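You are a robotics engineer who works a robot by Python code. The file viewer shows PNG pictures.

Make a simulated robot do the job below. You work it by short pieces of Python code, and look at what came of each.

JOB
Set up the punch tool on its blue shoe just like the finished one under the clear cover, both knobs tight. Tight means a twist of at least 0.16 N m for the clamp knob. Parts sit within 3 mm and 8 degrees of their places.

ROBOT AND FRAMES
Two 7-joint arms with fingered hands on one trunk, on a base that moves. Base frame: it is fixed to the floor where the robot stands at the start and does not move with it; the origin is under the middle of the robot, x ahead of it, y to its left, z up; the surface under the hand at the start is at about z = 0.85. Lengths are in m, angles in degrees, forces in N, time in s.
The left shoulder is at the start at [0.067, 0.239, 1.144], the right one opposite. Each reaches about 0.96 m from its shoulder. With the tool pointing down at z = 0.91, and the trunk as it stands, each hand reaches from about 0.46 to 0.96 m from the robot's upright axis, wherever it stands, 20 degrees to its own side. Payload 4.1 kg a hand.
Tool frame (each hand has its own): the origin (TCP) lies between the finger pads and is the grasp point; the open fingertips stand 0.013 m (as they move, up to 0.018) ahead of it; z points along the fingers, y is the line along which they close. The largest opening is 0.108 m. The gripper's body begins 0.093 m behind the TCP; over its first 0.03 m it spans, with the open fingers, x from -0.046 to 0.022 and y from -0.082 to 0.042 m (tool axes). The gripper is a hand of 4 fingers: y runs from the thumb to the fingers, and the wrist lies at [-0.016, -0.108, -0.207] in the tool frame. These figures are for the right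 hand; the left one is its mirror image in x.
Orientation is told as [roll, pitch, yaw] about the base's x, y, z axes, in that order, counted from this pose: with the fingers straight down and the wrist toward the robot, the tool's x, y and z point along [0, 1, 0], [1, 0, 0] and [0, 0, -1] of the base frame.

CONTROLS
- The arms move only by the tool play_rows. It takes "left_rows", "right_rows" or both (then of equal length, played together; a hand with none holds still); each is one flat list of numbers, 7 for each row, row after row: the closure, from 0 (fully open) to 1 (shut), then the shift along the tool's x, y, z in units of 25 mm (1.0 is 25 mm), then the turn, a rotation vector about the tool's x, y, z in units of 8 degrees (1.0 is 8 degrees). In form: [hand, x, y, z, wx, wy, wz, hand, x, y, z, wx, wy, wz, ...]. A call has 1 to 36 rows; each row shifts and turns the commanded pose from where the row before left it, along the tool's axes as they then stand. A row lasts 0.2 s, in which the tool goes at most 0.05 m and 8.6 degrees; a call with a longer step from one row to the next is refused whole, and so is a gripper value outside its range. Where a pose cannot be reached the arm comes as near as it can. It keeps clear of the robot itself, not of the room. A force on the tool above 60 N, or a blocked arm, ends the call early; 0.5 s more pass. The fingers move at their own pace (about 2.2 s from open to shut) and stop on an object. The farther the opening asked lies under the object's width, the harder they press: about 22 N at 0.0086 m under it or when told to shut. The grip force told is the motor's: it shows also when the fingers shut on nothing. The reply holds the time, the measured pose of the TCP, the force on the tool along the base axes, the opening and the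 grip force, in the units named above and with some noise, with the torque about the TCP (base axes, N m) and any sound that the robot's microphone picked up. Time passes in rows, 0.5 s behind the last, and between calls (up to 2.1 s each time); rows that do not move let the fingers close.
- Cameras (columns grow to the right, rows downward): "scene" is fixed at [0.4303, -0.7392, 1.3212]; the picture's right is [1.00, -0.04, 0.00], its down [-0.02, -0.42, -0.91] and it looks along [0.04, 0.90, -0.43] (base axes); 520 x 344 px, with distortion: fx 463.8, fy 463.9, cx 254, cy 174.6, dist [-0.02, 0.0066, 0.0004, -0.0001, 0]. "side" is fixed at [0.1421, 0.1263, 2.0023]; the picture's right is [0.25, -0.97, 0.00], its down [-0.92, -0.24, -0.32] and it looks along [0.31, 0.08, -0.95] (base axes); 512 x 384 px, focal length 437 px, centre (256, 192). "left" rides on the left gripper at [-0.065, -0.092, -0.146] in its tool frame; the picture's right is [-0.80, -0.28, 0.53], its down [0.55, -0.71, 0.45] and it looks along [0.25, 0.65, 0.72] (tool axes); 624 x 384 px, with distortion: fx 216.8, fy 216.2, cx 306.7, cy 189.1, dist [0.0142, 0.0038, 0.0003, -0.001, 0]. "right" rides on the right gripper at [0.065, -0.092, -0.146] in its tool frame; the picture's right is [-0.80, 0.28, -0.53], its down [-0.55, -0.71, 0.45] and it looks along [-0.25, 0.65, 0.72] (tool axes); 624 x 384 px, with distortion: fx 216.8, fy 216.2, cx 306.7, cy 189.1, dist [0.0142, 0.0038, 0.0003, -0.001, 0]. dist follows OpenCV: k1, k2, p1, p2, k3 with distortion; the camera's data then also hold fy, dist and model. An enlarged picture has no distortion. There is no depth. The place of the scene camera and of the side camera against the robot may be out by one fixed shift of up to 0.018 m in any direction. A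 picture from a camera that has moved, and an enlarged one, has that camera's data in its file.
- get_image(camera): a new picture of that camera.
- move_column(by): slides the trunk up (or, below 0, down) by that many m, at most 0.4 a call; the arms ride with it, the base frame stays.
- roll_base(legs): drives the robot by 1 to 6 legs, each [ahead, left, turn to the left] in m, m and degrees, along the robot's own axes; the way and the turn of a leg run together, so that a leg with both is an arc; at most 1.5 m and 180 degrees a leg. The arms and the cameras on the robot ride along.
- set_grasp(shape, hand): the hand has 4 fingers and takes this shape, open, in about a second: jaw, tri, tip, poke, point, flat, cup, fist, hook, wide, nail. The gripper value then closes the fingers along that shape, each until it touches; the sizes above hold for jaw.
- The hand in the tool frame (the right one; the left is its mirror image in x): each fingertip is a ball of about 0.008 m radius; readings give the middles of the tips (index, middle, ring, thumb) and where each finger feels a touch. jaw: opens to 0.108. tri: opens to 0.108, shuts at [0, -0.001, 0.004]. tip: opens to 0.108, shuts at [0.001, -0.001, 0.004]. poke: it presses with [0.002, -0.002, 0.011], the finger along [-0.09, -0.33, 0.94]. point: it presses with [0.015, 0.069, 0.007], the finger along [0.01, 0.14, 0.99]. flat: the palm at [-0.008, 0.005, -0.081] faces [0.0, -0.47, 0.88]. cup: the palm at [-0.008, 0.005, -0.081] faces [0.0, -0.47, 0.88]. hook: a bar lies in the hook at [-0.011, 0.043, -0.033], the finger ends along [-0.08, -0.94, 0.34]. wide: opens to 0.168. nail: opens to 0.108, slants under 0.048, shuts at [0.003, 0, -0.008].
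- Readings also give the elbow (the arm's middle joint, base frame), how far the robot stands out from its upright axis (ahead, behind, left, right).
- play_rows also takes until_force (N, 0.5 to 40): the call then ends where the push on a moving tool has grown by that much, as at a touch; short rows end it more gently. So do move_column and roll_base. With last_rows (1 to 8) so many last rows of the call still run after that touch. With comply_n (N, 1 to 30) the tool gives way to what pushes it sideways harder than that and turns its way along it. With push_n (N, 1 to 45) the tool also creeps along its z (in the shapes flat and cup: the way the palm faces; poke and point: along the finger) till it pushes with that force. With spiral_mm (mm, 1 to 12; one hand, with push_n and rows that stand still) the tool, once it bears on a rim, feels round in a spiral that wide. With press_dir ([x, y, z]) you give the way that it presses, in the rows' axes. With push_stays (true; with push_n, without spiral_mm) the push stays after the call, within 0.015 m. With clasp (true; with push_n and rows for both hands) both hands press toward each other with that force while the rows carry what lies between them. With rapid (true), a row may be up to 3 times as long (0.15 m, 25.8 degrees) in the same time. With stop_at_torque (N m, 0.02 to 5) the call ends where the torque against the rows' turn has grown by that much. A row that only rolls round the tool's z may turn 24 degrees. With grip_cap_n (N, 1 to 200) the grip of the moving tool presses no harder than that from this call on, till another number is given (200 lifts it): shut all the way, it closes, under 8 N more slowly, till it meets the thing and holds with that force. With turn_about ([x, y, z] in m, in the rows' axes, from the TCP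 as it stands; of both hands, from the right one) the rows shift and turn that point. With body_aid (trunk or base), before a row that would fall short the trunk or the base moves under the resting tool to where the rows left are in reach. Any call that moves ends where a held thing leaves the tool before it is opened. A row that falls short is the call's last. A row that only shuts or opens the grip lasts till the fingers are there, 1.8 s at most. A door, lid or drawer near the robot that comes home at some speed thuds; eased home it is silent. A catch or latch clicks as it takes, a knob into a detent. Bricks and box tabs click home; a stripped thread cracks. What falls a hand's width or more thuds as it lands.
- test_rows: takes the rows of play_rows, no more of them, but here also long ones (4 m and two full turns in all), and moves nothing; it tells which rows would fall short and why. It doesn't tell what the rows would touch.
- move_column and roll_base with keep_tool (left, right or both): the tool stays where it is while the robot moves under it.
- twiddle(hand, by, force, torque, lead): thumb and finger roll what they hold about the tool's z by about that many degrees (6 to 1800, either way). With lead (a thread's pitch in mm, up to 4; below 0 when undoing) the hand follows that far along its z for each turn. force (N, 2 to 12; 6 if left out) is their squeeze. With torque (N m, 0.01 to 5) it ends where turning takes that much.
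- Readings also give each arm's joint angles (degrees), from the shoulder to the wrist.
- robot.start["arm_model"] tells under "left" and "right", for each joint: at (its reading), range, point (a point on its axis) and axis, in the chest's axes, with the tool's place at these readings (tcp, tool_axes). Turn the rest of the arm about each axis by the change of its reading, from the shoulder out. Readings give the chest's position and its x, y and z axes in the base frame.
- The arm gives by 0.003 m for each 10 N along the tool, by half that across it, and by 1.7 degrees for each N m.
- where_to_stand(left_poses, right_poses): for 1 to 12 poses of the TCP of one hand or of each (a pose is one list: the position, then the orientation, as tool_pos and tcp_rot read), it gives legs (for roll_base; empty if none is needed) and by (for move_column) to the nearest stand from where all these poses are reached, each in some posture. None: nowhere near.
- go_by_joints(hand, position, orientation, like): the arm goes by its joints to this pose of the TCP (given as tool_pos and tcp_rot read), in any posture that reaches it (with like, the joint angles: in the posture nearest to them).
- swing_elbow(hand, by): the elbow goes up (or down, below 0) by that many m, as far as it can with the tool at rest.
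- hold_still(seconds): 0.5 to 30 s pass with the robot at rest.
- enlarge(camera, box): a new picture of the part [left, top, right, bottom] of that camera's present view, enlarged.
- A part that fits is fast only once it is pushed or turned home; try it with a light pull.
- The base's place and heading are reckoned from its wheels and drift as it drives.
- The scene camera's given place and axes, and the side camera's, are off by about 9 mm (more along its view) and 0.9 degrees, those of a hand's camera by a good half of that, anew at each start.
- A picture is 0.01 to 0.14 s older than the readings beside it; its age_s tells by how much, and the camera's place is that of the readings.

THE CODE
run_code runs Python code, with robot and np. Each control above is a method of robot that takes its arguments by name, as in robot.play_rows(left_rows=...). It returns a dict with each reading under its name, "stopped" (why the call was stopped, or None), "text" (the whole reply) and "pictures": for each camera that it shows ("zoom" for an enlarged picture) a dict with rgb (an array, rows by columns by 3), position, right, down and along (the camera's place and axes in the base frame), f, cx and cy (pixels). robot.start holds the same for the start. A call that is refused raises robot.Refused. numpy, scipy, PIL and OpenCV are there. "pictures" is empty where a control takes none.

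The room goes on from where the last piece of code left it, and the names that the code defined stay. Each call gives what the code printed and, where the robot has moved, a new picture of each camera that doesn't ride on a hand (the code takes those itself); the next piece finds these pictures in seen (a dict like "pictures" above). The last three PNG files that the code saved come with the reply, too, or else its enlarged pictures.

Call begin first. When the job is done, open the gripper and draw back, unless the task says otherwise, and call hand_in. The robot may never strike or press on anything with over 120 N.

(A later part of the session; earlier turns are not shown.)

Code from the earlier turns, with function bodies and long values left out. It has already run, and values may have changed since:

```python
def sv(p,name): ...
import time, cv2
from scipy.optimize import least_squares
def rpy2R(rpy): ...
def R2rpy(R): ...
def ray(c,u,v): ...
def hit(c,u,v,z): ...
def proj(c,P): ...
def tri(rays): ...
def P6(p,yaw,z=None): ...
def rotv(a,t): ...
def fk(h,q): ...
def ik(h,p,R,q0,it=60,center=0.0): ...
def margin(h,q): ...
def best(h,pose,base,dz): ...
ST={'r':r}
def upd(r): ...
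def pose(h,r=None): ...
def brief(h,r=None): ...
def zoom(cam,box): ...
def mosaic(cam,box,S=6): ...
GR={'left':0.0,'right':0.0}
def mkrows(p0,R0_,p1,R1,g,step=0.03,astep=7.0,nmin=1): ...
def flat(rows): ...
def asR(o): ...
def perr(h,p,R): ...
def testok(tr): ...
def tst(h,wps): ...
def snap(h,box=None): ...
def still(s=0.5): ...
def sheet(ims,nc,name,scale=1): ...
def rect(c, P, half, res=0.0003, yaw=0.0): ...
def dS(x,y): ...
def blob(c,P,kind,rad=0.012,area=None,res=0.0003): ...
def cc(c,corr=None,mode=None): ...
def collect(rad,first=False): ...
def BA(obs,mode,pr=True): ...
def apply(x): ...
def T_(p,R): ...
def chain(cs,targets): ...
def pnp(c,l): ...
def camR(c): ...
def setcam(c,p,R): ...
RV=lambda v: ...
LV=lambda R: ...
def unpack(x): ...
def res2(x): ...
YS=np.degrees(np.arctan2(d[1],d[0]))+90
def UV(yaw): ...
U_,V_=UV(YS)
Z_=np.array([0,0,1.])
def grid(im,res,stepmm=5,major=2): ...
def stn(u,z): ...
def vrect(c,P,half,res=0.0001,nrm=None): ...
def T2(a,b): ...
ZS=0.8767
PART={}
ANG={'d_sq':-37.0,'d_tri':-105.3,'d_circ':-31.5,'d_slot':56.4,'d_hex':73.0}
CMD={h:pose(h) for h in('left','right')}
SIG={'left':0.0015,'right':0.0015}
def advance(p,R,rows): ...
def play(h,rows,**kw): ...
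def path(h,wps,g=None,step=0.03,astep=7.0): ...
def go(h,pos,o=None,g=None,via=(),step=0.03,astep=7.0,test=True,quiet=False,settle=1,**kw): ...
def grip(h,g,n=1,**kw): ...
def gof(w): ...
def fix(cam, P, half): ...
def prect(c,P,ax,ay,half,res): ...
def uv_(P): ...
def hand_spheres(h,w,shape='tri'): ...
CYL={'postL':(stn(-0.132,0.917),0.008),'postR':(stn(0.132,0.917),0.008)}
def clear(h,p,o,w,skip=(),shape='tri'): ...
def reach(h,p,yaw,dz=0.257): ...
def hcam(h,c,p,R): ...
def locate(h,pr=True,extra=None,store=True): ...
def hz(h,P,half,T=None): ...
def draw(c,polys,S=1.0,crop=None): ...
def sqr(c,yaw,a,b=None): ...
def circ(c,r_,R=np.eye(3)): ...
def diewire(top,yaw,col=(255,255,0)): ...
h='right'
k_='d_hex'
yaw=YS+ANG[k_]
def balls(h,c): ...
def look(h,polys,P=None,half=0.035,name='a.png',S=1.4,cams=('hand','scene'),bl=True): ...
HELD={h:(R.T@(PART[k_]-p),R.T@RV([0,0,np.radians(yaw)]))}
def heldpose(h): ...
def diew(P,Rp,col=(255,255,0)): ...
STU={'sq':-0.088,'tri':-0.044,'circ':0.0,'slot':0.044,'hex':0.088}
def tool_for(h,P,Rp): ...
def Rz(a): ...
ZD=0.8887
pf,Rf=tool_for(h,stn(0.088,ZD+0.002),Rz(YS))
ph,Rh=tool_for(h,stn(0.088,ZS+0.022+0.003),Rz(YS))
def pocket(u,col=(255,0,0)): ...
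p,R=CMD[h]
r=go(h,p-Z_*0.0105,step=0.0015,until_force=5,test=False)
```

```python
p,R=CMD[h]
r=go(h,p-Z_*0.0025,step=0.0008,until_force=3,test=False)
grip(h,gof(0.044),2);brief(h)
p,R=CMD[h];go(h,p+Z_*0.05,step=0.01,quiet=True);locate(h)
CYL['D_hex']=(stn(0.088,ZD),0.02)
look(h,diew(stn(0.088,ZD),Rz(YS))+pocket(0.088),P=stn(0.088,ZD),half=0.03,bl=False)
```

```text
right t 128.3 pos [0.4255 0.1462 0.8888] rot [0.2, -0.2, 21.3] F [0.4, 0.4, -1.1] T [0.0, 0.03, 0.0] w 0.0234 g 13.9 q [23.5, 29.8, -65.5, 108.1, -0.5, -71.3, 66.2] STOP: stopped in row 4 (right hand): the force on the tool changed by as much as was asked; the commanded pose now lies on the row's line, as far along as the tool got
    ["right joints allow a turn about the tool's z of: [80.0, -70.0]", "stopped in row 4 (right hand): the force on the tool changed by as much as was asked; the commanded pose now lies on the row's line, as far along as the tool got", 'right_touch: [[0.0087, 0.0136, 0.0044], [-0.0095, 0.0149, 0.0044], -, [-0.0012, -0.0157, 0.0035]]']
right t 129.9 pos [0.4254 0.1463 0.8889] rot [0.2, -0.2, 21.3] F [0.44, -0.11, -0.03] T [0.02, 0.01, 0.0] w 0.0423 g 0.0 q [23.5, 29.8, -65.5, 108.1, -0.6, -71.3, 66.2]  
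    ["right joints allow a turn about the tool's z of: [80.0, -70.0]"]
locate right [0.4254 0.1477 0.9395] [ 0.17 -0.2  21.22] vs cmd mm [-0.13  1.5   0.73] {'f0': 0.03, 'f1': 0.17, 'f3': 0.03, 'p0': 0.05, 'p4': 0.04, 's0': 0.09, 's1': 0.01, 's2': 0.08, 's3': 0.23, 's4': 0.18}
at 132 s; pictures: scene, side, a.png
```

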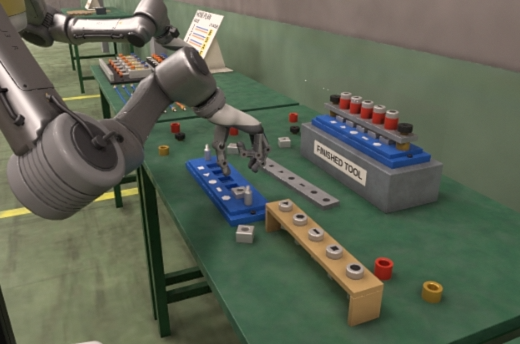

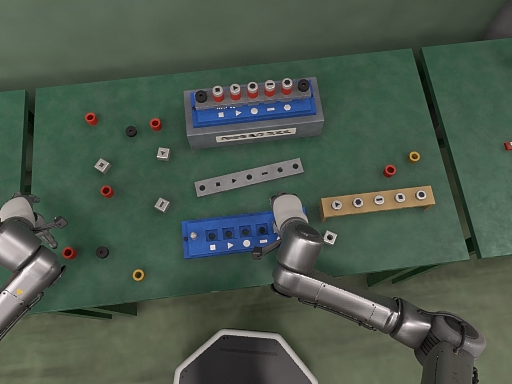

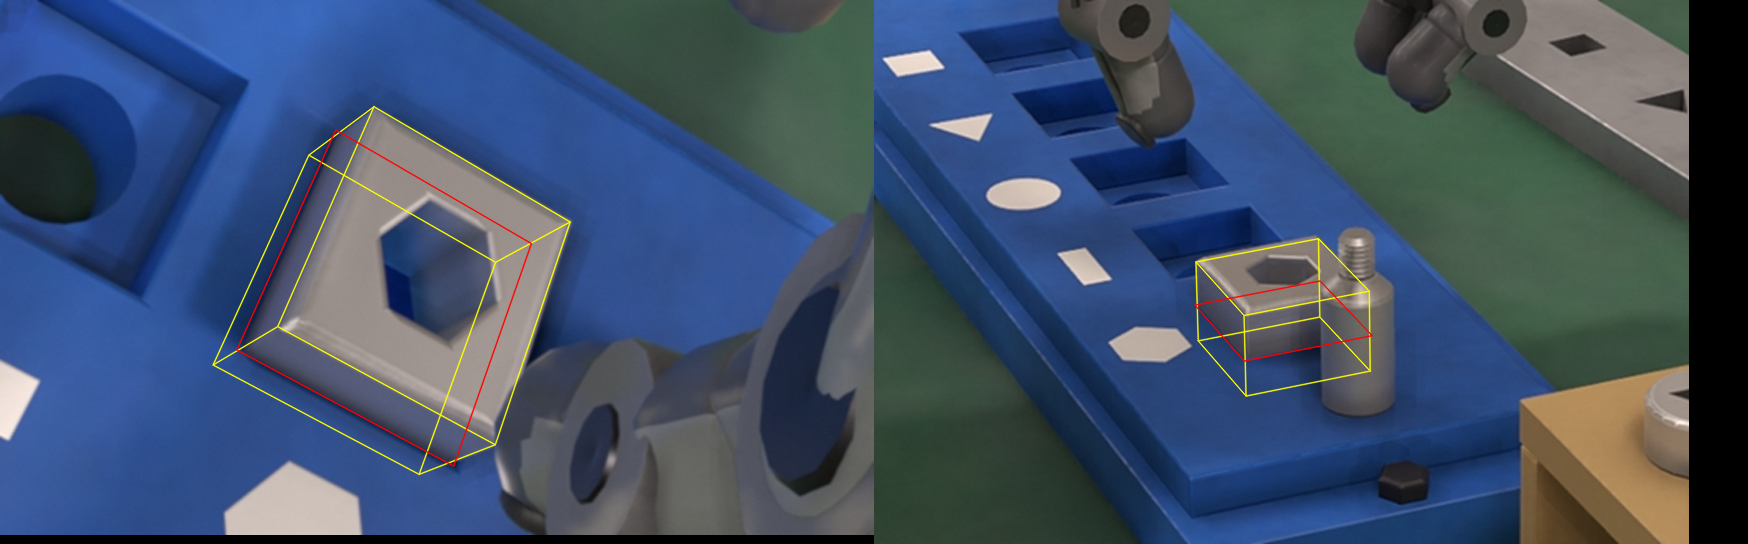

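```python
from scipy.ndimage import map_coordinates,gaussian_filter
def ringw(P,Rp,ro,hh,ri=None,col=(255,255,0)):
    out=[(circ(P,ro,Rp),col),(circ(P-Rp[:,2]*hh,ro,Rp),col)]
    if ri: out.append((circ(P,ri,Rp),col))
    return out
def m_cyl(ro,z0,z1,top=True,bottom=True,sil=True):
    # sample points (part frame) given camera position (part frame)
    def f(cp):
        pts=[];tan=[];a0=np.arctan2(cp[1],cp[0]);da=np.arccos(ro/np.hypot(cp[0],cp[1]))
        def arc(z,ts):
            for t in ts: pts.append([ro*np.cos(t),ro*np.sin(t),z]);tan.append([-np.sin(t),np.cos(t),0])
        if top: arc(z0,np.linspace(0,2*np.pi,48,endpoint=False))
        if bottom: arc(z1,a0+np.linspace(-da,da,24)*0.92)
        if sil:
            for s in(-1,1):
                for z in np.linspace(z0,z1,12)[1:-1]: pts.append([ro*np.cos(a0+s*da),ro*np.sin(a0+s*da),z]);tan.append([0,0,1])
        return np.array(pts),np.array(tan)
    return f
def m_poly(V,n=8,closed=True):
    V=np.array(V,float)
    def f(cp):
        pts=[];tan=[]
        for i in range(len(V) if closed else len(V)-1):
            a,b=V[i],V[(i+1)%len(V)]
            for t in np.linspace(0.15,0.85,n): pts.append(a+(b-a)*t);tan.append((b-a)/np.linalg.norm(b-a))
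        return np.array(pts),np.array(tan)
    return f
def m_sum(*ms):
    def f(cp):
        o=[m(cp) for m in ms];o=[a for a in o if len(a[0])];return np.vstack([a for a,b in o]),np.vstack([b for a,b in o])
    return f
def occl(h,c,W,shape,mg=0.0012):
    p,R=CMD[h];S=hand_spheres(h,ST['r'][h+'_gripper_width'],shape)[:-3];C=p+S[:,:3]@R.T
    C=np.vstack([C,(C[:5]+C[1:6])/2]);rr=np.r_[S[:,3],(S[:5,3]+S[1:6,3])/2]
    o=c['position'];D=W-o;L_=np.linalg.norm(D,axis=1);D=D/L_[:,None]
    t=(C-o)@D.T;d2=((C-o)**2).sum(1)[:,None]-t**2
    return ((d2<(rr[:,None]+mg)**2)&(t<L_[None]+0.001)&(t>0)).any(0)
def fitedges(views,model,P0,R0_,h=None,shape='tri',rng=(0.0025,0.0012,0.0006,0.0005),sp=0.002,sr=(3,3,3),extra_occ=None):
    x=np.zeros(6);info=[]
    ims=[gaussian_filter(c['rgb'].astype(float),(1,1,0)) for c in views]
    for rg in rng:
        P=P0+x[:3];Rp=RV(x[3:])@R0_;ob=[]
        for c,im in zip(views,ims):
            pts,tan=model(Rp.T@(c['position']-P));W=P+pts@Rp.T
            keep=~occl(h,c,W,shape) if h else np.ones(len(W),bool)
            if extra_occ: keep&=~extra_occ(c,W)
            pts,tan,W=pts[keep],tan[keep],W[keep]
            if len(W)==0: ob.append(None);continue
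            uv=proj(c,W);t2=proj(c,W+tan@Rp.T*0.0005)-uv;t2/=np.linalg.norm(t2,axis=1)[:,None];n2=np.stack([-t2[:,1],t2[:,0]],1)
            sc=c['f']/((P-c['position'])@c['along']);K=max(3,int(rg*sc));s=np.arange(-K-1,K+1.01,0.5)
            prof=0
            for dt in(-2,0,2):
                Q=uv[:,None]+s[None,:,None]*n2[:,None]+dt*t2[:,None]
                prof=prof+np.stack([map_coordinates(im[...,k],[Q[...,1],Q[...,0]],order=1,mode='nearest') for k in range(3)],-1)/3
            g=np.linalg.norm(prof[:,2:]-prof[:,:-2],axis=2);s=s[1:-1]
            gw=g*np.exp(-0.5*(s/(1.3*K))**2);j=gw.argmax(1);ii=np.arange(len(j))
            ok=(g[ii,j]>2.5)&(j>0)&(j<len(s)-1)&(uv[:,0]>4)&(uv[:,1]>4)&(uv[:,0]<im.shape[1]-4)&(uv[:,1]<im.shape[0]-4)
            ob.append((pts[ok],(uv+s[j][:,None]*n2)[ok],n2[ok],sc))
        def f(x):
            P=P0+x[:3];Rp=RV(x[3:])@R0_;out=[x[:3]/sp,np.degrees(x[3:])/np.array(sr)]
            for c,o in zip(views,ob):
                if o is not None and len(o[0]): out.append(((proj(c,P+o[0]@Rp.T)-o[1])*o[2]).sum(1)/o[3]/0.0003)
            return np.concatenate(out)
        s_=least_squares(f,x,loss='cauchy',f_scale=max(0.5,rg/0.0012),x_scale=0.001);x=s_.x
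    e=np.abs(s_.fun[6:])*0.3
    ST['fitpts']=[None if o is None else o[1] for o in ob]
    print('fit: shift mm',np.round([x[:3]@U_*1000,x[:3]@V_*1000,x[2]*1000],2),'rot(u,v,z)',np.round(np.degrees([x[3:]@U_,x[3:]@V_,x[5]]),2),'n',[0 if o is None else len(o[0]) for o in ob],'inl',int((e<0.2).sum()),'med',np.round(np.median(e),2) if len(e) else None)
    return P0+x[:3],RV(x[3:])@R0_
def setheld(h,P,Rp):
    p,R=CMD[h];HELD[h]=(R.T@(P-p),R.T@Rp)
def show(views,polys,name='a.png',S=1.4,pts=True):
    ims=[]
    for i,c in enumerate(views):
        s=S*(1.12 if c['cam']=='scene' else 1);im=draw(c,polys,s)
        if pts and ST.get('fitpts') and i<len(ST['fitpts']) and ST['fitpts'][i] is not None:
            for q in ST['fitpts'][i]: cv2.circle(im,tuple(np.round((q+0.5)*s-0.5).astype(int).tolist()),1,(0,255,0),-1)
        ims.append(im)
    sheet(ims,2 if len(ims)>1 else 1,name)
def pick(h,key,yaw,gz=0.002,w=0.046,cap=12,dy=0.0,via=(),zsafe=0.985,lift=0.02,shape='tri',ang=None):
    P=PART[key];R=asR(yaw);tp=P-Z_*gz-R[:,1]*dy
    print('clear',clear(h,tp,yaw,w,(key,),shape))
    p0=CMD[h][0];v=([([p0[0],p0[1],zsafe],None)] if p0[2]<zsafe-0.005 else [])+list(via)+[([tp[0],tp[1],zsafe],yaw)]
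    go(h,tp+Z_*0.03,yaw,g=gof(w),via=v,quiet=True);locate(h)
    r=go(h,tp,yaw,step=0.006,quiet=True,until_force=6)
    if r['stopped']: raise RuntimeError('touched')
    locate(h);e=tp-CMD[h][0]
    if np.linalg.norm(e)>0.0007: go(h,tp,yaw,quiet=True,test=False)
    grip(h,1.0,2,grip_cap_n=cap);brief(h)
    setheld(h,P,Rz(yaw if ang is None else ang))
    if lift: go(h,CMD[h][0]+Z_*lift,step=0.006,test=False)
    GONE[key]=PART.pop(key)
GONE={}
def hover(h,P,Rp,zsafe=0.985,via=(),n=2):
    ph,Rh=tool_for(h,P,Rp);p,R=CMD[h]
    go(h,ph,Rh,via=[([p[0],p[1],max(zsafe,p[2])],None)]+list(via)+[([ph[0],ph[1],max(zsafe,ph[2])],Rh)],step=0.02,astep=5,quiet=True);locate(h)
def refit(h,model,wire,half=0.032,shape='tri',sr=(3,3,3),off=0.01,extra=(),cams=('hand','scene'),**kw):
    P,Rp=heldpose(h);vs=[hz(h,P-Z_*off,half) if n=='hand' else (hz(n,P-Z_*off,half) if n in('left','right') else fix(n,P-Z_*off,half)) for n in cams]
    P,Rp=fitedges(vs,model,P,Rp,h,shape,sr=sr,**kw);setheld(h,P,Rp);ST['views']=vs
    show(vs,wire(P,Rp)+list(extra));print('part at',uv_(P),'tilt(u,v)',np.round(np.degrees([Rp[:,2]@U_,Rp[:,2]@V_]),2),'yaw-YS',round(np.degrees(np.arctan2(Rp[1,0],Rp[0,0]))-YS,2))
    return P,Rp
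pick('right','goldR',YS,dy=0.001)
hover('right',stn(0.132,0.917+0.004+0.02),Rz(YS))
M_GOLD=m_cyl(0.014,0,-0.02);W_GOLD=lambda P,Rp:ringw(P,Rp,0.014,0.02,0.0084)
postw=lambda u:[(circ(stn(u,0.9037),0.008),(255,0,0)),(circ(stn(u,ZS),0.008),(255,0,0))]
refit('right',M_GOLD,W_GOLD,sr=(3,3,0.01),extra=postw(0.132))
```

```text
clear [('table', 5.8), ('rack', 45.0), ('redR', 54.8)]
locate right [ 0.7176 -0.1699  0.8978] [ 0.12 -0.07 21.34] vs cmd mm [ 0.62  0.07 -0.95] {}
locate right [ 0.7172 -0.1698  0.8686] [ 0.09  0.06 21.77] vs cmd mm [ 0.22  0.17 -0.14] {}
right t 141.5 pos [ 0.7174 -0.1696  0.8677] rot [0.2, 0.1, 21.9] F [0.13, -0.04, 0.38] T [0.04, 0.03, 0.01] w 0.0192 g 8.7 q [40.6, 43.0, -52.1, 55.2, 62.5, -31.6, 4.9]  
    ["right joints allow a turn about the tool's z of: [90.0, 0.0]", 'right_touch: [[0.0076, 0.0113, 0.0057], [-0.0072, 0.0117, 0.003], -, [-0.0008, -0.0135, 0.0035]]']
right t 143.0 pos [ 0.7179 -0.1696  0.887 ] rot [0.2, 0.1, 21.9] F [-0.1, 0.5, -0.4] T [0.01, 0.0, 0.0] w 0.0172 g 12.3 q [40.9, 45.6, -53.1, 59.4, 61.4, -32.9, 8.5]  
    ["right joints allow a turn about the tool's z of: [90.0, 0.0]", 'right_touch: [[0.0072, 0.0111, 0.005], [-0.0068, 0.0116, 0.0039], -, [-0.0011, -0.0141, 0.0031]]']
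locate right [0.4415 0.1061 0.9384] [-0.03  0.18 21.74] vs cmd mm [ 1.1  -0.11 -0.46] {'f1': 0.08, 'p0': 0.1, 'p4': 0.16, 's1': 0.03, 's2': 0.07, 's3': 0.05, 's4': 0.54}
fit: shift mm [ 1.06 -1.09  0.86] rot(u,v,z) [-1.27 -3.05  0.  ] n [53, 63] inl 111 med 0.01
part at [ 0.1336 -0.0001  0.9414] tilt(u,v) [-3.16  1.39] yaw-YS -0.06
at 151 s; pictures: scene, side, a.png
```

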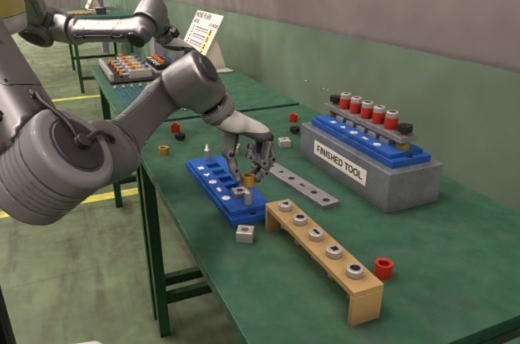

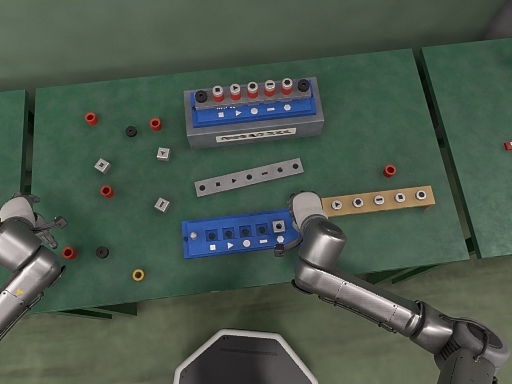

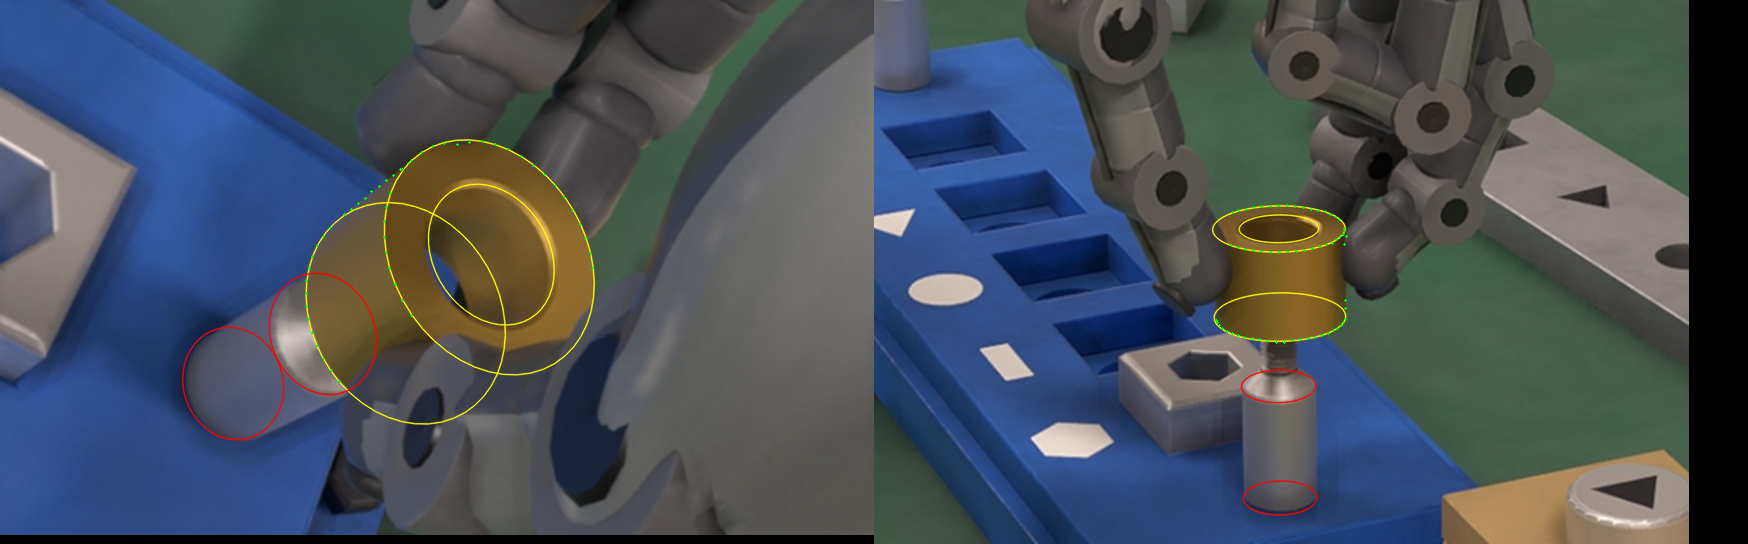

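```python
def align(h,P,Rp,**kw):
    ph,Rh=tool_for(h,P,Rp);return go(h,ph,Rh,step=0.004,astep=2,quiet=True,test=False,**kw)
def lower(h,ztop,F=5,step=0.002):
    # lower till the held part's top is at ztop; keeps the commanded line after a stop
    p,R=CMD[h];dz=heldpose(h)[0][2]-ztop
    r=go(h,p-Z_*dz,step=step,until_force=F,test=False,quiet=True)
    if r['stopped']:
        CMD[h]=(np.array([p[0],p[1],CMD[h][0][2]]),R);SIG[h]=0.001
    else: brief(h)
    print('part top z',round(heldpose(h)[0][2],4),'asked',ztop)
    return r
def release(h,w=0.044,up=0.05):
    grip(h,gof(w),2);brief(h);p,R=CMD[h]
    r=go(h,p+Z_*up,step=0.008,quiet=True,test=False,until_force=6)
h='right'
align(h,stn(0.132,0.937),Rz(YS));locate(h)
refit(h,M_GOLD,W_GOLD,sr=(3,3,0.01),extra=postw(0.132))
align(h,stn(0.132,0.932),Rz(YS))
r=lower(h,ZS+0.02-0.001,F=4);locate(h)
refit(h,M_GOLD,W_GOLD,sr=(3,3,0.01),extra=postw(0.132))
```

```text
locate right [0.4411 0.1079 0.9346] [ 3.19 -1.17 21.74] vs cmd mm [-0.01  0.14  0.54] {'f0': 0.12, 'f1': 0.29, 'p0': 0.11, 'p4': 0.08, 's1': 0.03, 's2': 0.05, 's3': 0.05, 's4': 0.84}
fit: shift mm [ 0.07 -0.23  0.05] rot(u,v,z) [ 0.24  0.09 -0.  ] n [53, 65] inl 112 med 0.0
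part at [ 0.1319 -0.0002  0.9376] tilt(u,v) [ 0.15 -0.18] yaw-YS 0.0
right t 157.8 pos [0.4417 0.1071 0.8935] rot [3.3, -1.3, 21.8] F [-0.3, -0.5, 0.0] T [-0.04, -0.02, 0.04] w 0.0174 g 12.3 q [20.4, 35.2, -60.7, 110.1, 2.5, -64.4, 63.3] STOP: stopped in row 20 (right hand): the force on the tool changed by as much as was asked; the commanded pose now lies on the row's line, as far along as the tool got
    ["right joints allow a turn about the tool's z of: [90.0, -70.0]", "stopped in row 20 (right hand): the force on the tool changed by as much as was asked; the commanded pose now lies on the row's line, as far along as the tool got", 'right_touch: [[0.0067, 0.0109, 0.005], [-0.0066, 0.012, 0.0037], -, [-0.0014, -0.015, 0.0031]]']
part top z 0.8965 asked 0.8957
locate right [0.4417 0.108  0.894 ] [ 3.19 -1.16 21.71] vs cmd mm [0.41 0.13 0.52] {'f3': 0.15, 'p0': 0.16, 'p4': 0.07, 's1': 0.03, 's2': 0.09, 's3': 0.1, 's4': 0.09}
fit: shift mm [ 0.2  -0.24  0.16] rot(u,v,z) [-0.52 -0.32  0.  ] n [49, 63] inl 95 med 0.06
part at [0.1322 0.0002 0.8972] tilt(u,v) [-0.17  0.34] yaw-YS -0.03
at 158 s; pictures: scene, side, a.png
```

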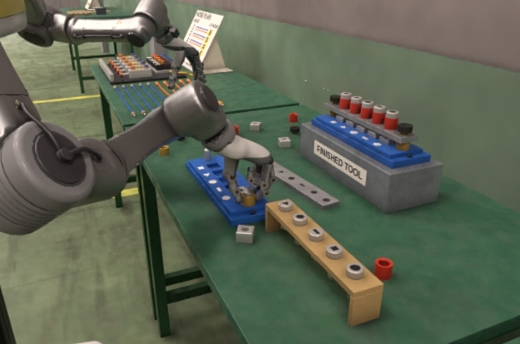

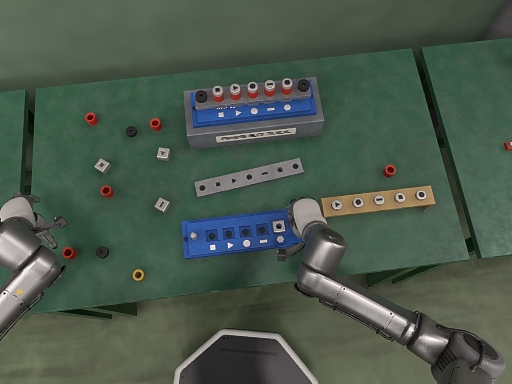

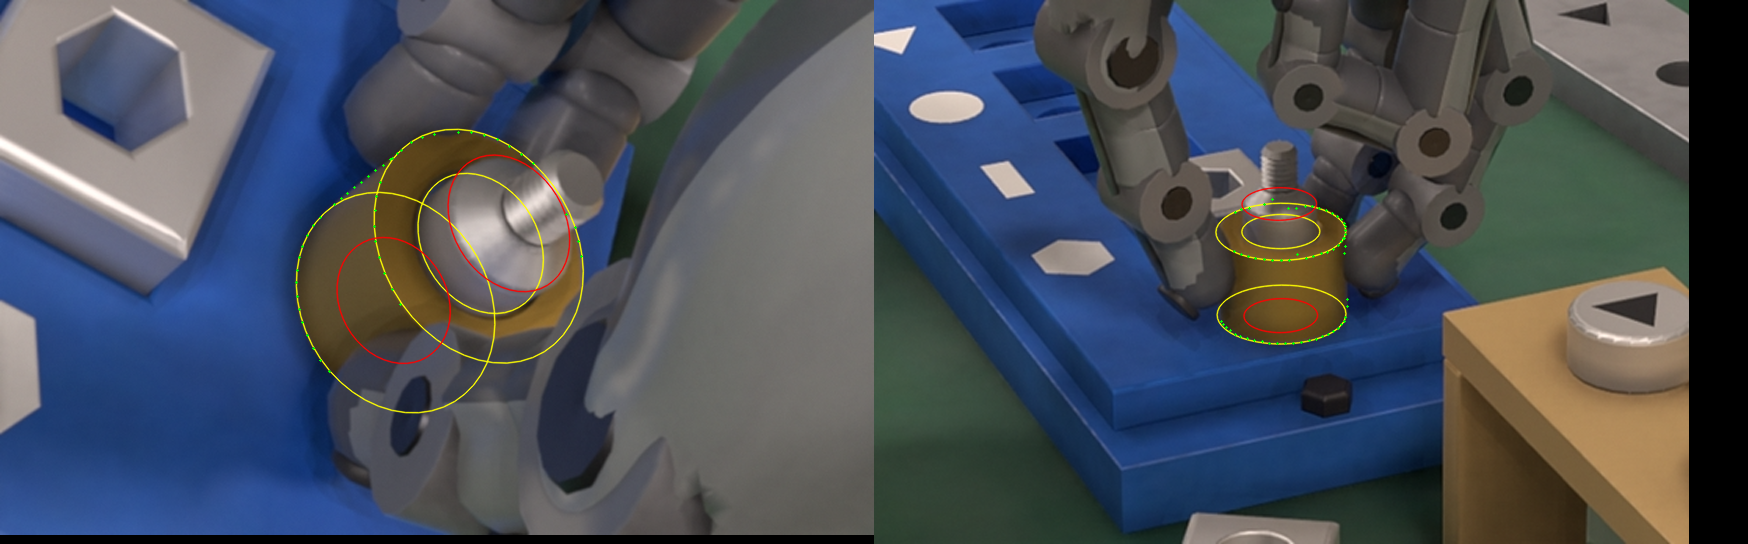

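```python
release('right',0.042);CYL['G_R']=(stn(0.132,0.8967),0.014)
PARK={'right':([0.27,-0.42,1.05],-35),'left':([0.27,0.70,1.02],45)}
def park(h):
    p,R=CMD[h];go(h,*PARK[h],via=[([p[0],p[1],max(p[2],1.0)],None)]+([([0.45,-0.15,1.03],0)] if h=='right' and p[1]>-0.1 else []),quiet=True)
park('right');brief('right')
h='left'
upd(robot.set_grasp(shape='tri',hand='left'));GR['left']=0
yaw=YS+ANG['d_circ']-90
print(tst(h,[([0.38,0.4,1.0],0),([0.43,0.2,0.99],-50),(PART['d_circ']+Z_*0.11,yaw),(PART['d_circ'],yaw)]))
go(h,[0.43,0.2,0.99],-50,via=[([0.38,0.4,1.0],0)],g=gof(0.046));locate(h)
go(h,PART['d_circ']+Z_*0.1,yaw);locate(h)
look(h,diewire(PART['d_circ'],yaw),P=PART['d_circ'],half=0.05,bl=False)
```

```text
right t 159.9 pos [0.442  0.1073 0.893 ] rot [3.3, -1.3, 21.8] F [-0.39, -0.12, 0.17] T [0.0, 0.01, -0.02] w 0.0414 g 0.0 q [20.4, 35.2, -60.7, 110.0, 2.5, -64.2, 63.3]  
    ["right joints allow a turn about the tool's z of: [90.0, -70.0]"]
right t 168.0 pos [ 0.2712 -0.4198  1.049 ] rot [0.2, -0.1, -34.7] F [0.1, -0.2, 0.4] T [-0.01, 0.03, 0.01] w 0.0412 g 0.1 q [-58.9, 66.1, 16.3, 134.7, 16.4, -56.7, 83.0]  
    ["right joints allow a turn about the tool's z of: [90.0, -250.0]"]
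every row is in reach
left t 173.4 pos [0.4302 0.1992 0.9891] rot [0.4, 0.1, -49.8] F [-0.9, 0.4, -0.3] T [0.0, 0.0, -0.01] w 0.0462 g 0.1 q [38.2, 31.5, -60.9, 114.0, 37.3, -63.5, 18.8]  
    ["left joints allow a turn about the tool's z of: [210.0, -100.0]"]
locate left [0.4299 0.1985 0.9889] [  0.34   0.06 -49.78] vs cmd mm [-0.14 -1.45 -1.09] {'f0': 0.16, 'k0': 0.14, 'p1': 0.07, 'p2': 0.16, 's1': 0.05, 's2': 0.03, 's3': 0.05, 's4': 0.02}
left t 176.2 pos [0.4314 0.0122 0.9741] rot [0.0, -0.1, -100.4] F [0.3, 0.6, 0.1] T [-0.01, -0.01, 0.03] w 0.0462 g 0.0 q [60.3, 10.2, -71.2, 84.5, 79.2, -57.5, -34.1]  
    ["left joints allow a turn about the tool's z of: [70.0, -110.0]"]
locate left [0.4333 0.0117 0.9733] [  -0.01   -0.12 -100.22] vs cmd mm [-0.18 -0.43  0.64] {'s4': 0.01}
at 177 s; pictures: scene, side, a.png
```

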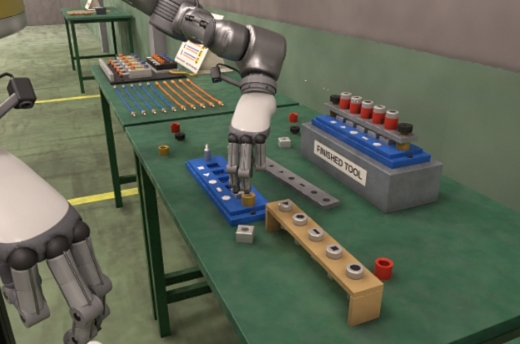

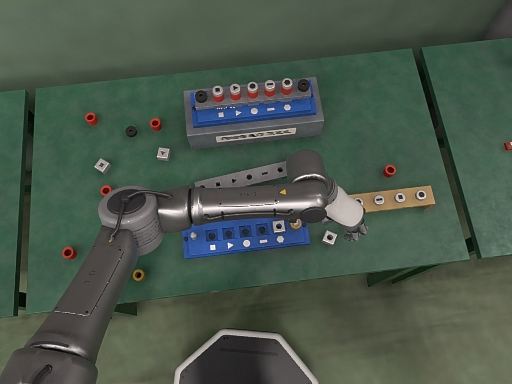

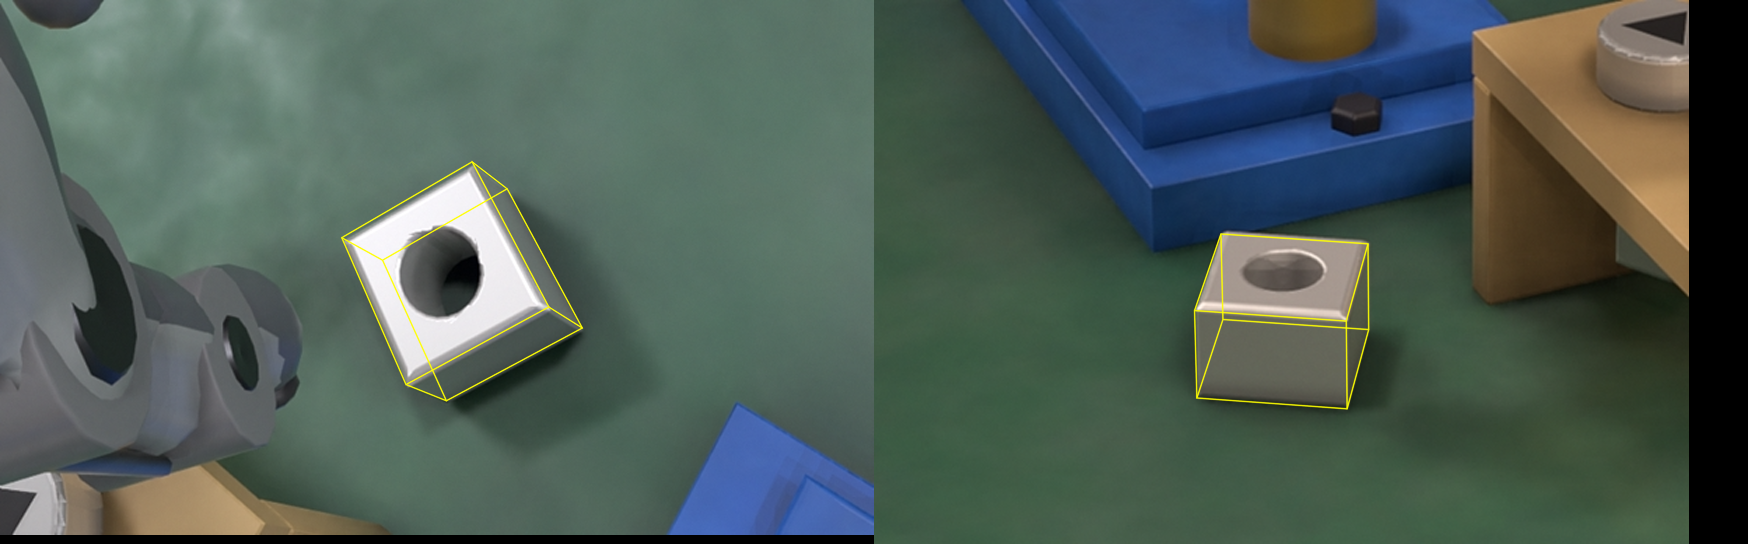

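```python
def M_DIE(cp,rf=0.0016):
    pts=[];tan=[];N=[np.array(n,float) for n in((1,0,0),(0,1,0),(-1,0,0),(0,-1,0))];face=[cp@n>0.015 for n in N]
    for i,n in enumerate(N):
        t=N[(i+1)%4];zc=-0.022+rf if face[i] else -rf;c0=n*(0.015-rf)+Z_*zc;d=cp-c0;a,b=d@n,d[2];L_=np.hypot(a,b);a/=L_;b/=L_
        o=n*b-Z_*a
        for s in np.linspace(-0.012,0.012,12): pts.append(c0+o*rf+t*s);tan.append(t)
        if face[i] or face[(i+1)%4]:
            for z in np.linspace(-0.003,-0.019,8): pts.append((n+t)*0.015+Z_*z);tan.append(Z_)
    return np.array(pts),np.array(tan)
pick(h,'d_circ',yaw,cap=12,zsafe=0.96)
hover(h,stn(0,ZS+0.022+0.004),Rz(YS),zsafe=0.975)
refit(h,M_DIE,diew,extra=pocket(0))
```

```text
clear [('table', 7.8), ('rack', 10.3), ('shoe', 16.9)]
locate left [0.4335 0.0126 0.9013] [  -0.02   -0.08 -100.21] vs cmd mm [-0.02  0.44  0.55] {'k0': 0.0}
locate left [0.4328 0.0119 0.8705] [ -0.12  -0.06 -99.77] vs cmd mm [-0.7  -0.19 -0.21] {'k0': 0.0}
left t 183.9 pos [0.4317 0.0132 0.8693] rot [-0.1, -0.1, -100.1] F [0.07, -0.16, 0.02] T [-0.03, 0.03, -0.01] w 0.0249 g 12.2 q [54.2, 3.8, -73.9, 68.8, 79.6, -52.3, -46.9]  
    ["left joints allow a turn about the tool's z of: [30.0, -80.0]", 'left_touch: [[-0.0084, 0.0139, 0.003], [0.0093, 0.014, 0.0042], -, [0.0013, -0.0163, 0.0027]]']
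left t 185.4 pos [0.4345 0.0139 0.89  ] rot [-0.1, -0.1, -100.1] F [0.3, -0.3, -1.6] T [-0.02, 0.01, 0.0] w 0.0244 g 12.0 q [55.1, 5.2, -73.3, 72.4, 79.0, -53.5, -44.1]  
    ["left joints allow a turn about the tool's z of: [40.0, -90.0]", 'left_touch: [[-0.0091, 0.0134, 0.0042], [0.0093, 0.0144, 0.0039], -, [0.0008, -0.0161, 0.0037]]']
locate left [0.3936 0.2305 0.9011] [ 0.21  0.11 21.5 ] vs cmd mm [0.84 1.27 0.38] {'f0': 0.13, 'f1': 0.28, 'p3': 0.06, 'p4': 0.11, 'p5': 0.1, 'p6': 0.02, 's0': 0.17, 's1': 0.09, 's2': 0.08, 's3': 0.05, 's4': 0.1}
fit: shift mm [ 0.43 -1.91  0.52] rot(u,v,z) [-1.76 -0.17 -0.42] n [43, 63] inl 73 med 0.09
part at [-0.0004 -0.0007  0.9036] tilt(u,v) [0.05 1.87] yaw-YS -0.42
at 193 s; pictures: scene, side, a.png
```

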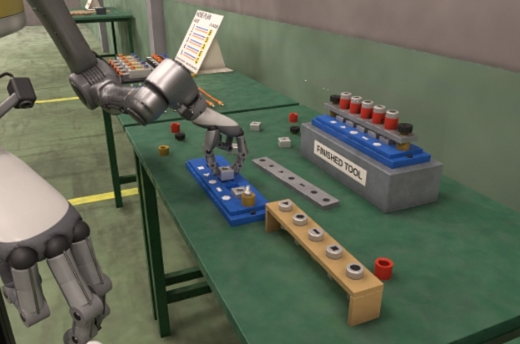

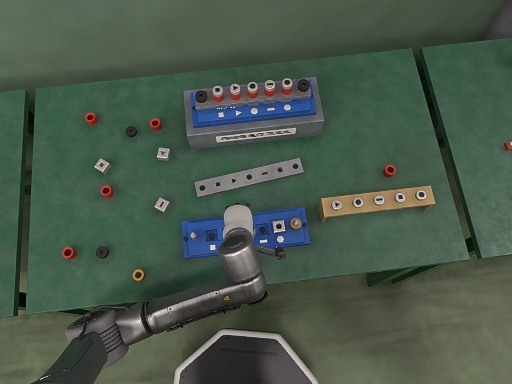

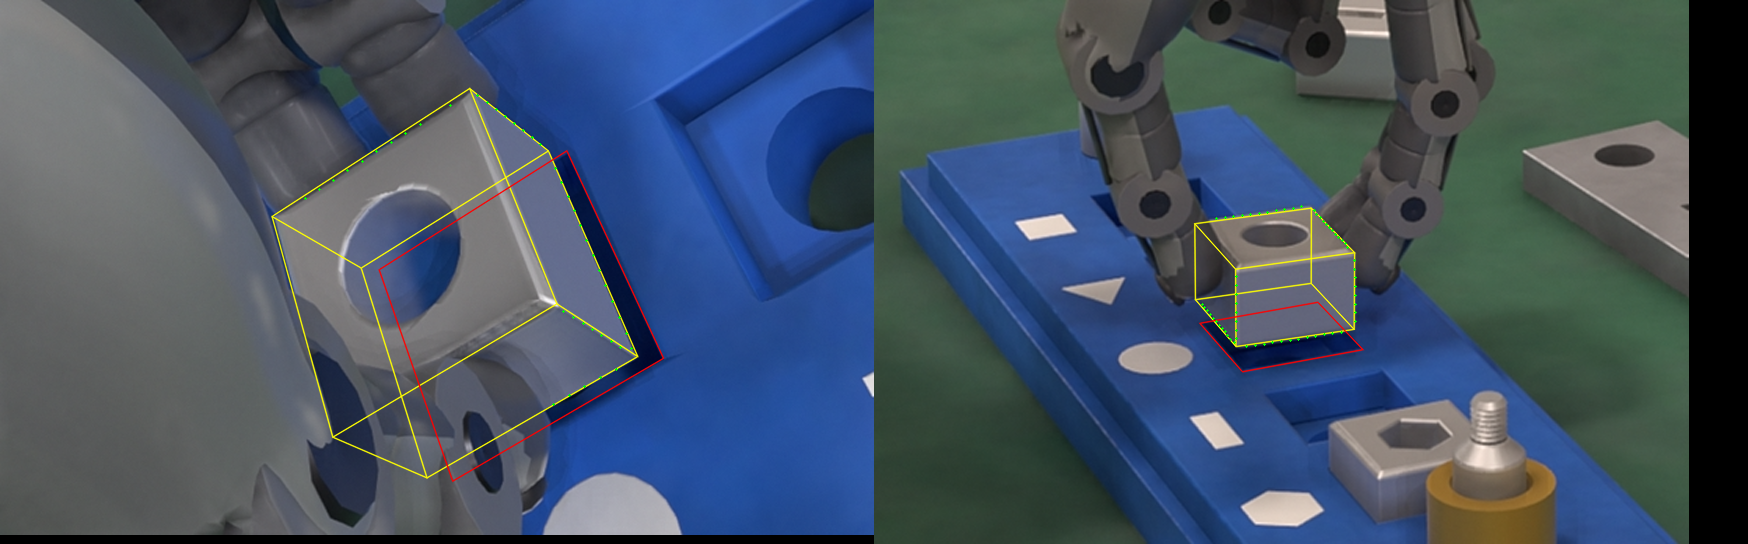

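```python
def insert_die(h,n):
    u=STU[n]
    align(h,stn(u,ZS+0.022+0.002),Rz(YS));locate(h)
    refit(h,M_DIE,diew,extra=pocket(u))
    align(h,stn(u,ZS+0.022+0.0012),Rz(YS))
    r=lower(h,ZD+0.0005,F=4,step=0.001);locate(h)
    P,Rp=refit(h,M_DIETOP,diew,extra=pocket(u))
    if P[2]<ZD+0.0045:
        release(h);locate(h);CYL['D_'+n]=(stn(u,ZD),0.02)
        look(h,diew(stn(u,ZD),Rz(YS)),P=stn(u,ZD),half=0.03,bl=False,name='b.png')
        return True
    print('not in');return False
def M_DIETOP(cp):
    p,t=M_DIE(cp);k=p[:,2]>-0.011;return p[k],t[k]
insert_die(h,'circ')
```

```text
locate left [0.3945 0.2304 0.898 ] [ 0.05 -1.86 21.53] vs cmd mm [ 0.01  0.01 -0.23] {'f0': 0.03, 'f1': 0.03, 'f3': 0.09, 'p3': 0.1, 'p4': 0.08, 'p5': 0.05, 'p6': 0.04, 's0': 0.1, 's1': 0.1, 's2': 0.12, 's3': 0.01, 's4': 0.07}
fit: shift mm [-0.04 -0.1  -0.12] rot(u,v,z) [ 0.89 -0.4  -0.69] n [41, 62] inl 71 med 0.09
part at [-0.0001 -0.0001  0.9003] tilt(u,v) [-0.53 -0.97] yaw-YS -1.09
left t 198.6 pos [0.3943 0.2308 0.8897] rot [0.6, -0.8, 23.0] F [0.3, 0.0, 0.5] T [0.01, 0.02, -0.04] w 0.0238 g 12.2 q [17.6, 12.9, -60.7, 100.7, -15.9, -89.8, 78.1] STOP: stopped in row 12 (left hand): the force on the tool changed by as much as was asked; the commanded pose now lies on the row's line, as far along as the tool got
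    ["left joints allow a turn about the tool's z of: [110.0, -40.0]", "stopped in row 12 (left hand): the force on the tool changed by as much as was asked; the commanded pose now lies on the row's line, as far along as the tool got", 'left_touch: [[-0.0092, 0.0129, 0.0035], [0.0085, 0.0142, 0.0039], -, [0.0009, -0.0178, 0.0035]]']
part top z 0.8921 asked 0.8892
locate left [0.3944 0.2303 0.8897] [ 0.56 -0.81 22.98] vs cmd mm [-0.17 -0.07 -0.04] {'f0': 0.12, 'f1': 0.41, 'p3': 0.07, 'p4': 0.06, 'p5': 0.04, 'p6': 0.04, 's0': 0.15, 's1': 0.17, 's3': 0.07, 's4': 0.08}
fit: shift mm [ 0.07 -0.23 -0.1 ] rot(u,v,z) [-0.85  1.08  0.16] n [19, 30] inl 37 med 0.07
part at [ 0.0001 -0.0004  0.8919] tilt(u,v) [1.06 0.92] yaw-YS 0.55
left t 200.6 pos [0.3942 0.231  0.8897] rot [0.7, -0.9, 23.0] F [0.15, -0.03, -0.03] T [0.02, 0.01, -0.02] w 0.0432 g 0.1 q [17.6, 12.9, -60.7, 100.6, -16.0, -89.8, 78.1]  
    ["left joints allow a turn about the tool's z of: [110.0, -40.0]"]
locate left [0.3945 0.2305 0.9391] [ 0.58 -0.83 23.  ] vs cmd mm [ 0.1   0.14 -0.51] {'f0': 0.05, 'f1': 0.2, 'f3': 0.06, 'p3': 0.1, 'p4': 0.11, 'p5': 0.04, 'p6': 0.02, 's0': 0.15, 's1': 0.06, 's2': 0.02, 's3': 0.14, 's4': 0.14}
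at 204 s; pictures: scene, side, a.png, b.png
```

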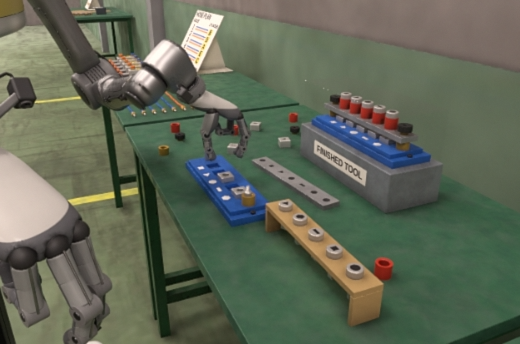

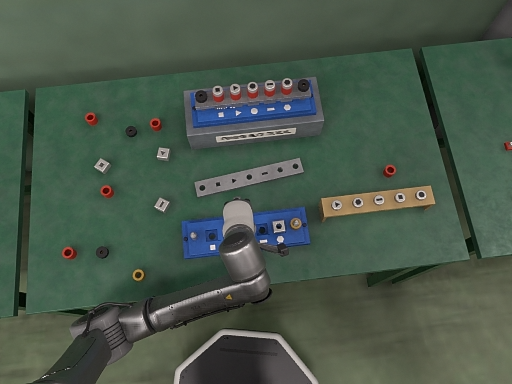

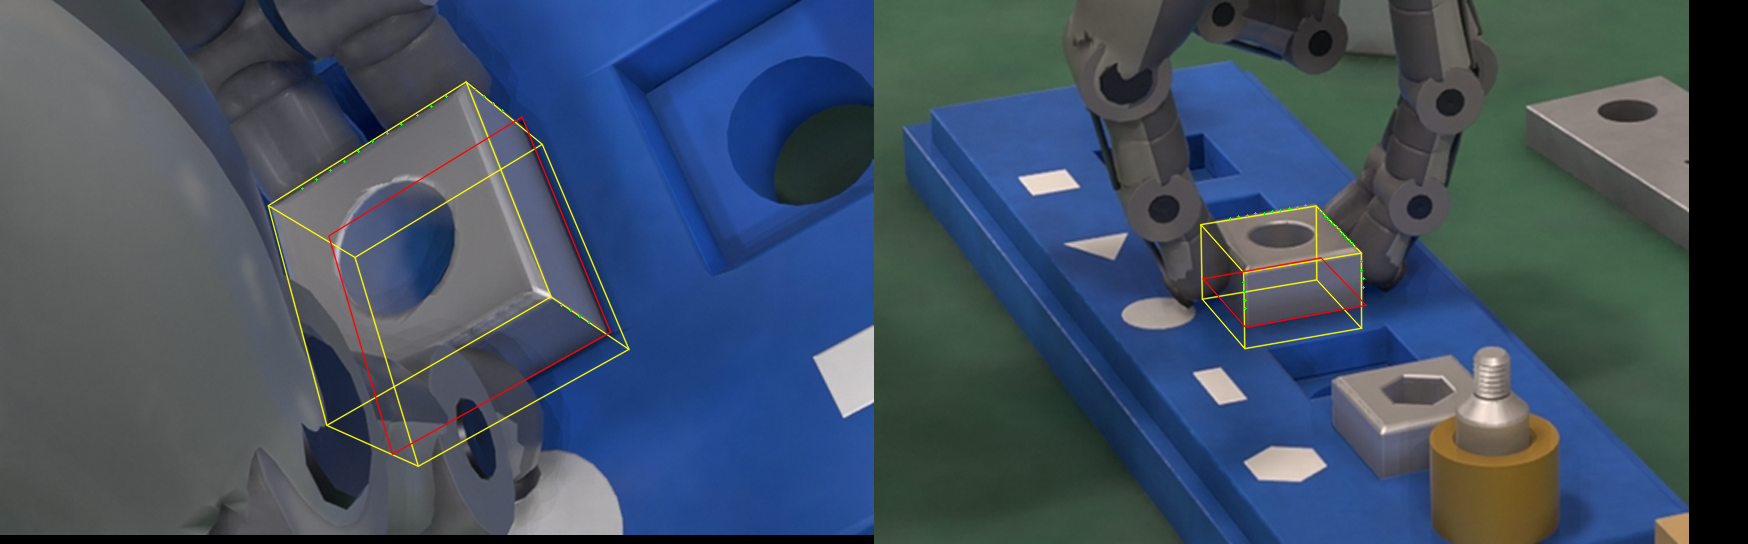

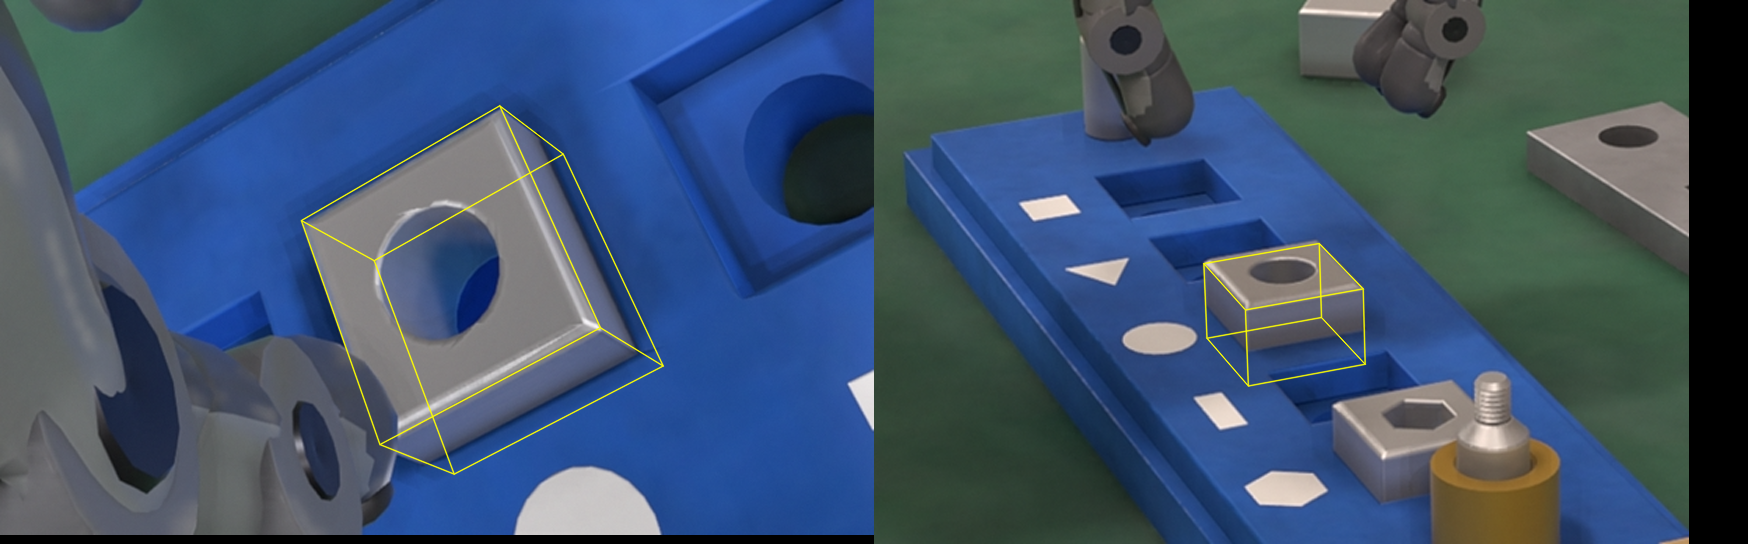

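```python
P=PART['d_slot'];p,R=CMD[h]
for yaw in(YS+ANG['d_slot'],YS+ANG['d_slot']-180):
    print(yaw,tst(h,[([p[0],p[1],0.965],None),([0.40,0.42,0.965],10),([P[0],P[1],0.95],yaw),(P,yaw)]))
```

```text
77.89403730958156 every row is in reach
-102.10596269041844 every row is in reach
at 204 s; pictures: scene, side
```

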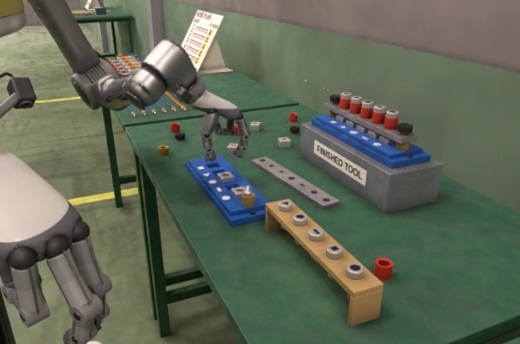

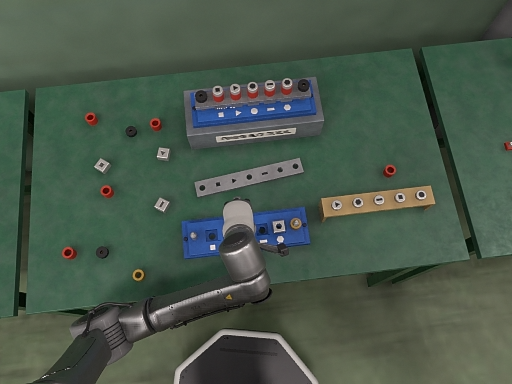

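```python
pick(h,'d_slot',YS+ANG['d_slot'],cap=12,zsafe=0.958,via=[([0.40,0.42,0.96],30)],gz=0.0015)
hover(h,stn(STU['slot'],ZS+0.022+0.004),Rz(YS),zsafe=0.96)
refit(h,M_DIE,diew,extra=pocket(STU['slot']))
```

```text
clear [('table', 8.3), ('shoe', 32.4), ('shoetop', 39.8)]
locate left [0.4083 0.4652 0.9011] [ 0.04  0.16 77.82] vs cmd mm [-0.7   0.18 -0.06] {'p0': 0.01}
locate left [0.4085 0.4654 0.8712] [-0.01  0.17 77.84] vs cmd mm [-0.5   0.4  -0.03] {'p0': 0.01}
left t 212.3 pos [0.409  0.4644 0.8716] rot [0.0, 0.2, 77.8] F [0.21, 0.47, 0.12] T [0.01, 0.0, -0.01] w 0.0245 g 11.8 q [15.4, 14.8, -34.8, 89.8, -15.2, -102.2, 101.0]  
    ["left joints allow a turn about the tool's z of: [130.0, -60.0]", 'left_touch: [[-0.0096, 0.014, 0.0038], [0.0092, 0.0143, 0.0041], -, [0.0016, -0.0158, 0.0027]]']
left t 213.8 pos [0.4093 0.464  0.8899] rot [0.0, 0.2, 77.8] F [0.6, 0.2, -1.4] T [-0.02, -0.01, 0.02] w 0.0249 g 11.7 q [15.8, 14.8, -33.9, 92.7, -15.4, -105.0, 99.3]  
    ["left joints allow a turn about the tool's z of: [130.0, -50.0]", 'left_touch: [[-0.0089, 0.0142, 0.0045], [0.0098, 0.014, 0.0041], -, [0.0006, -0.016, 0.0036]]']
locate left [0.4099 0.1883 0.8994] [ 0.12 -0.1  21.39] vs cmd mm [ 0.94 -0.62 -1.78] {'f0': 0.12, 'f1': 0.13, 'k0': 0.06, 'p4': 0.11, 'p5': 0.09, 'p6': 0.06, 's0': 0.08, 's1': 0.07, 's2': 0.26, 's3': 0.11, 's4': 0.17}
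fit: shift mm [ 0.81 -1.38  0.18] rot(u,v,z) [-0.85  0.02 -0.99] n [45, 54] inl 76 med 0.11
part at [ 0.0457 -0.0007  0.9011] tilt(u,v) [0.15 0.58] yaw-YS -1.05
at 219 s; pictures: scene, side, a.png
```

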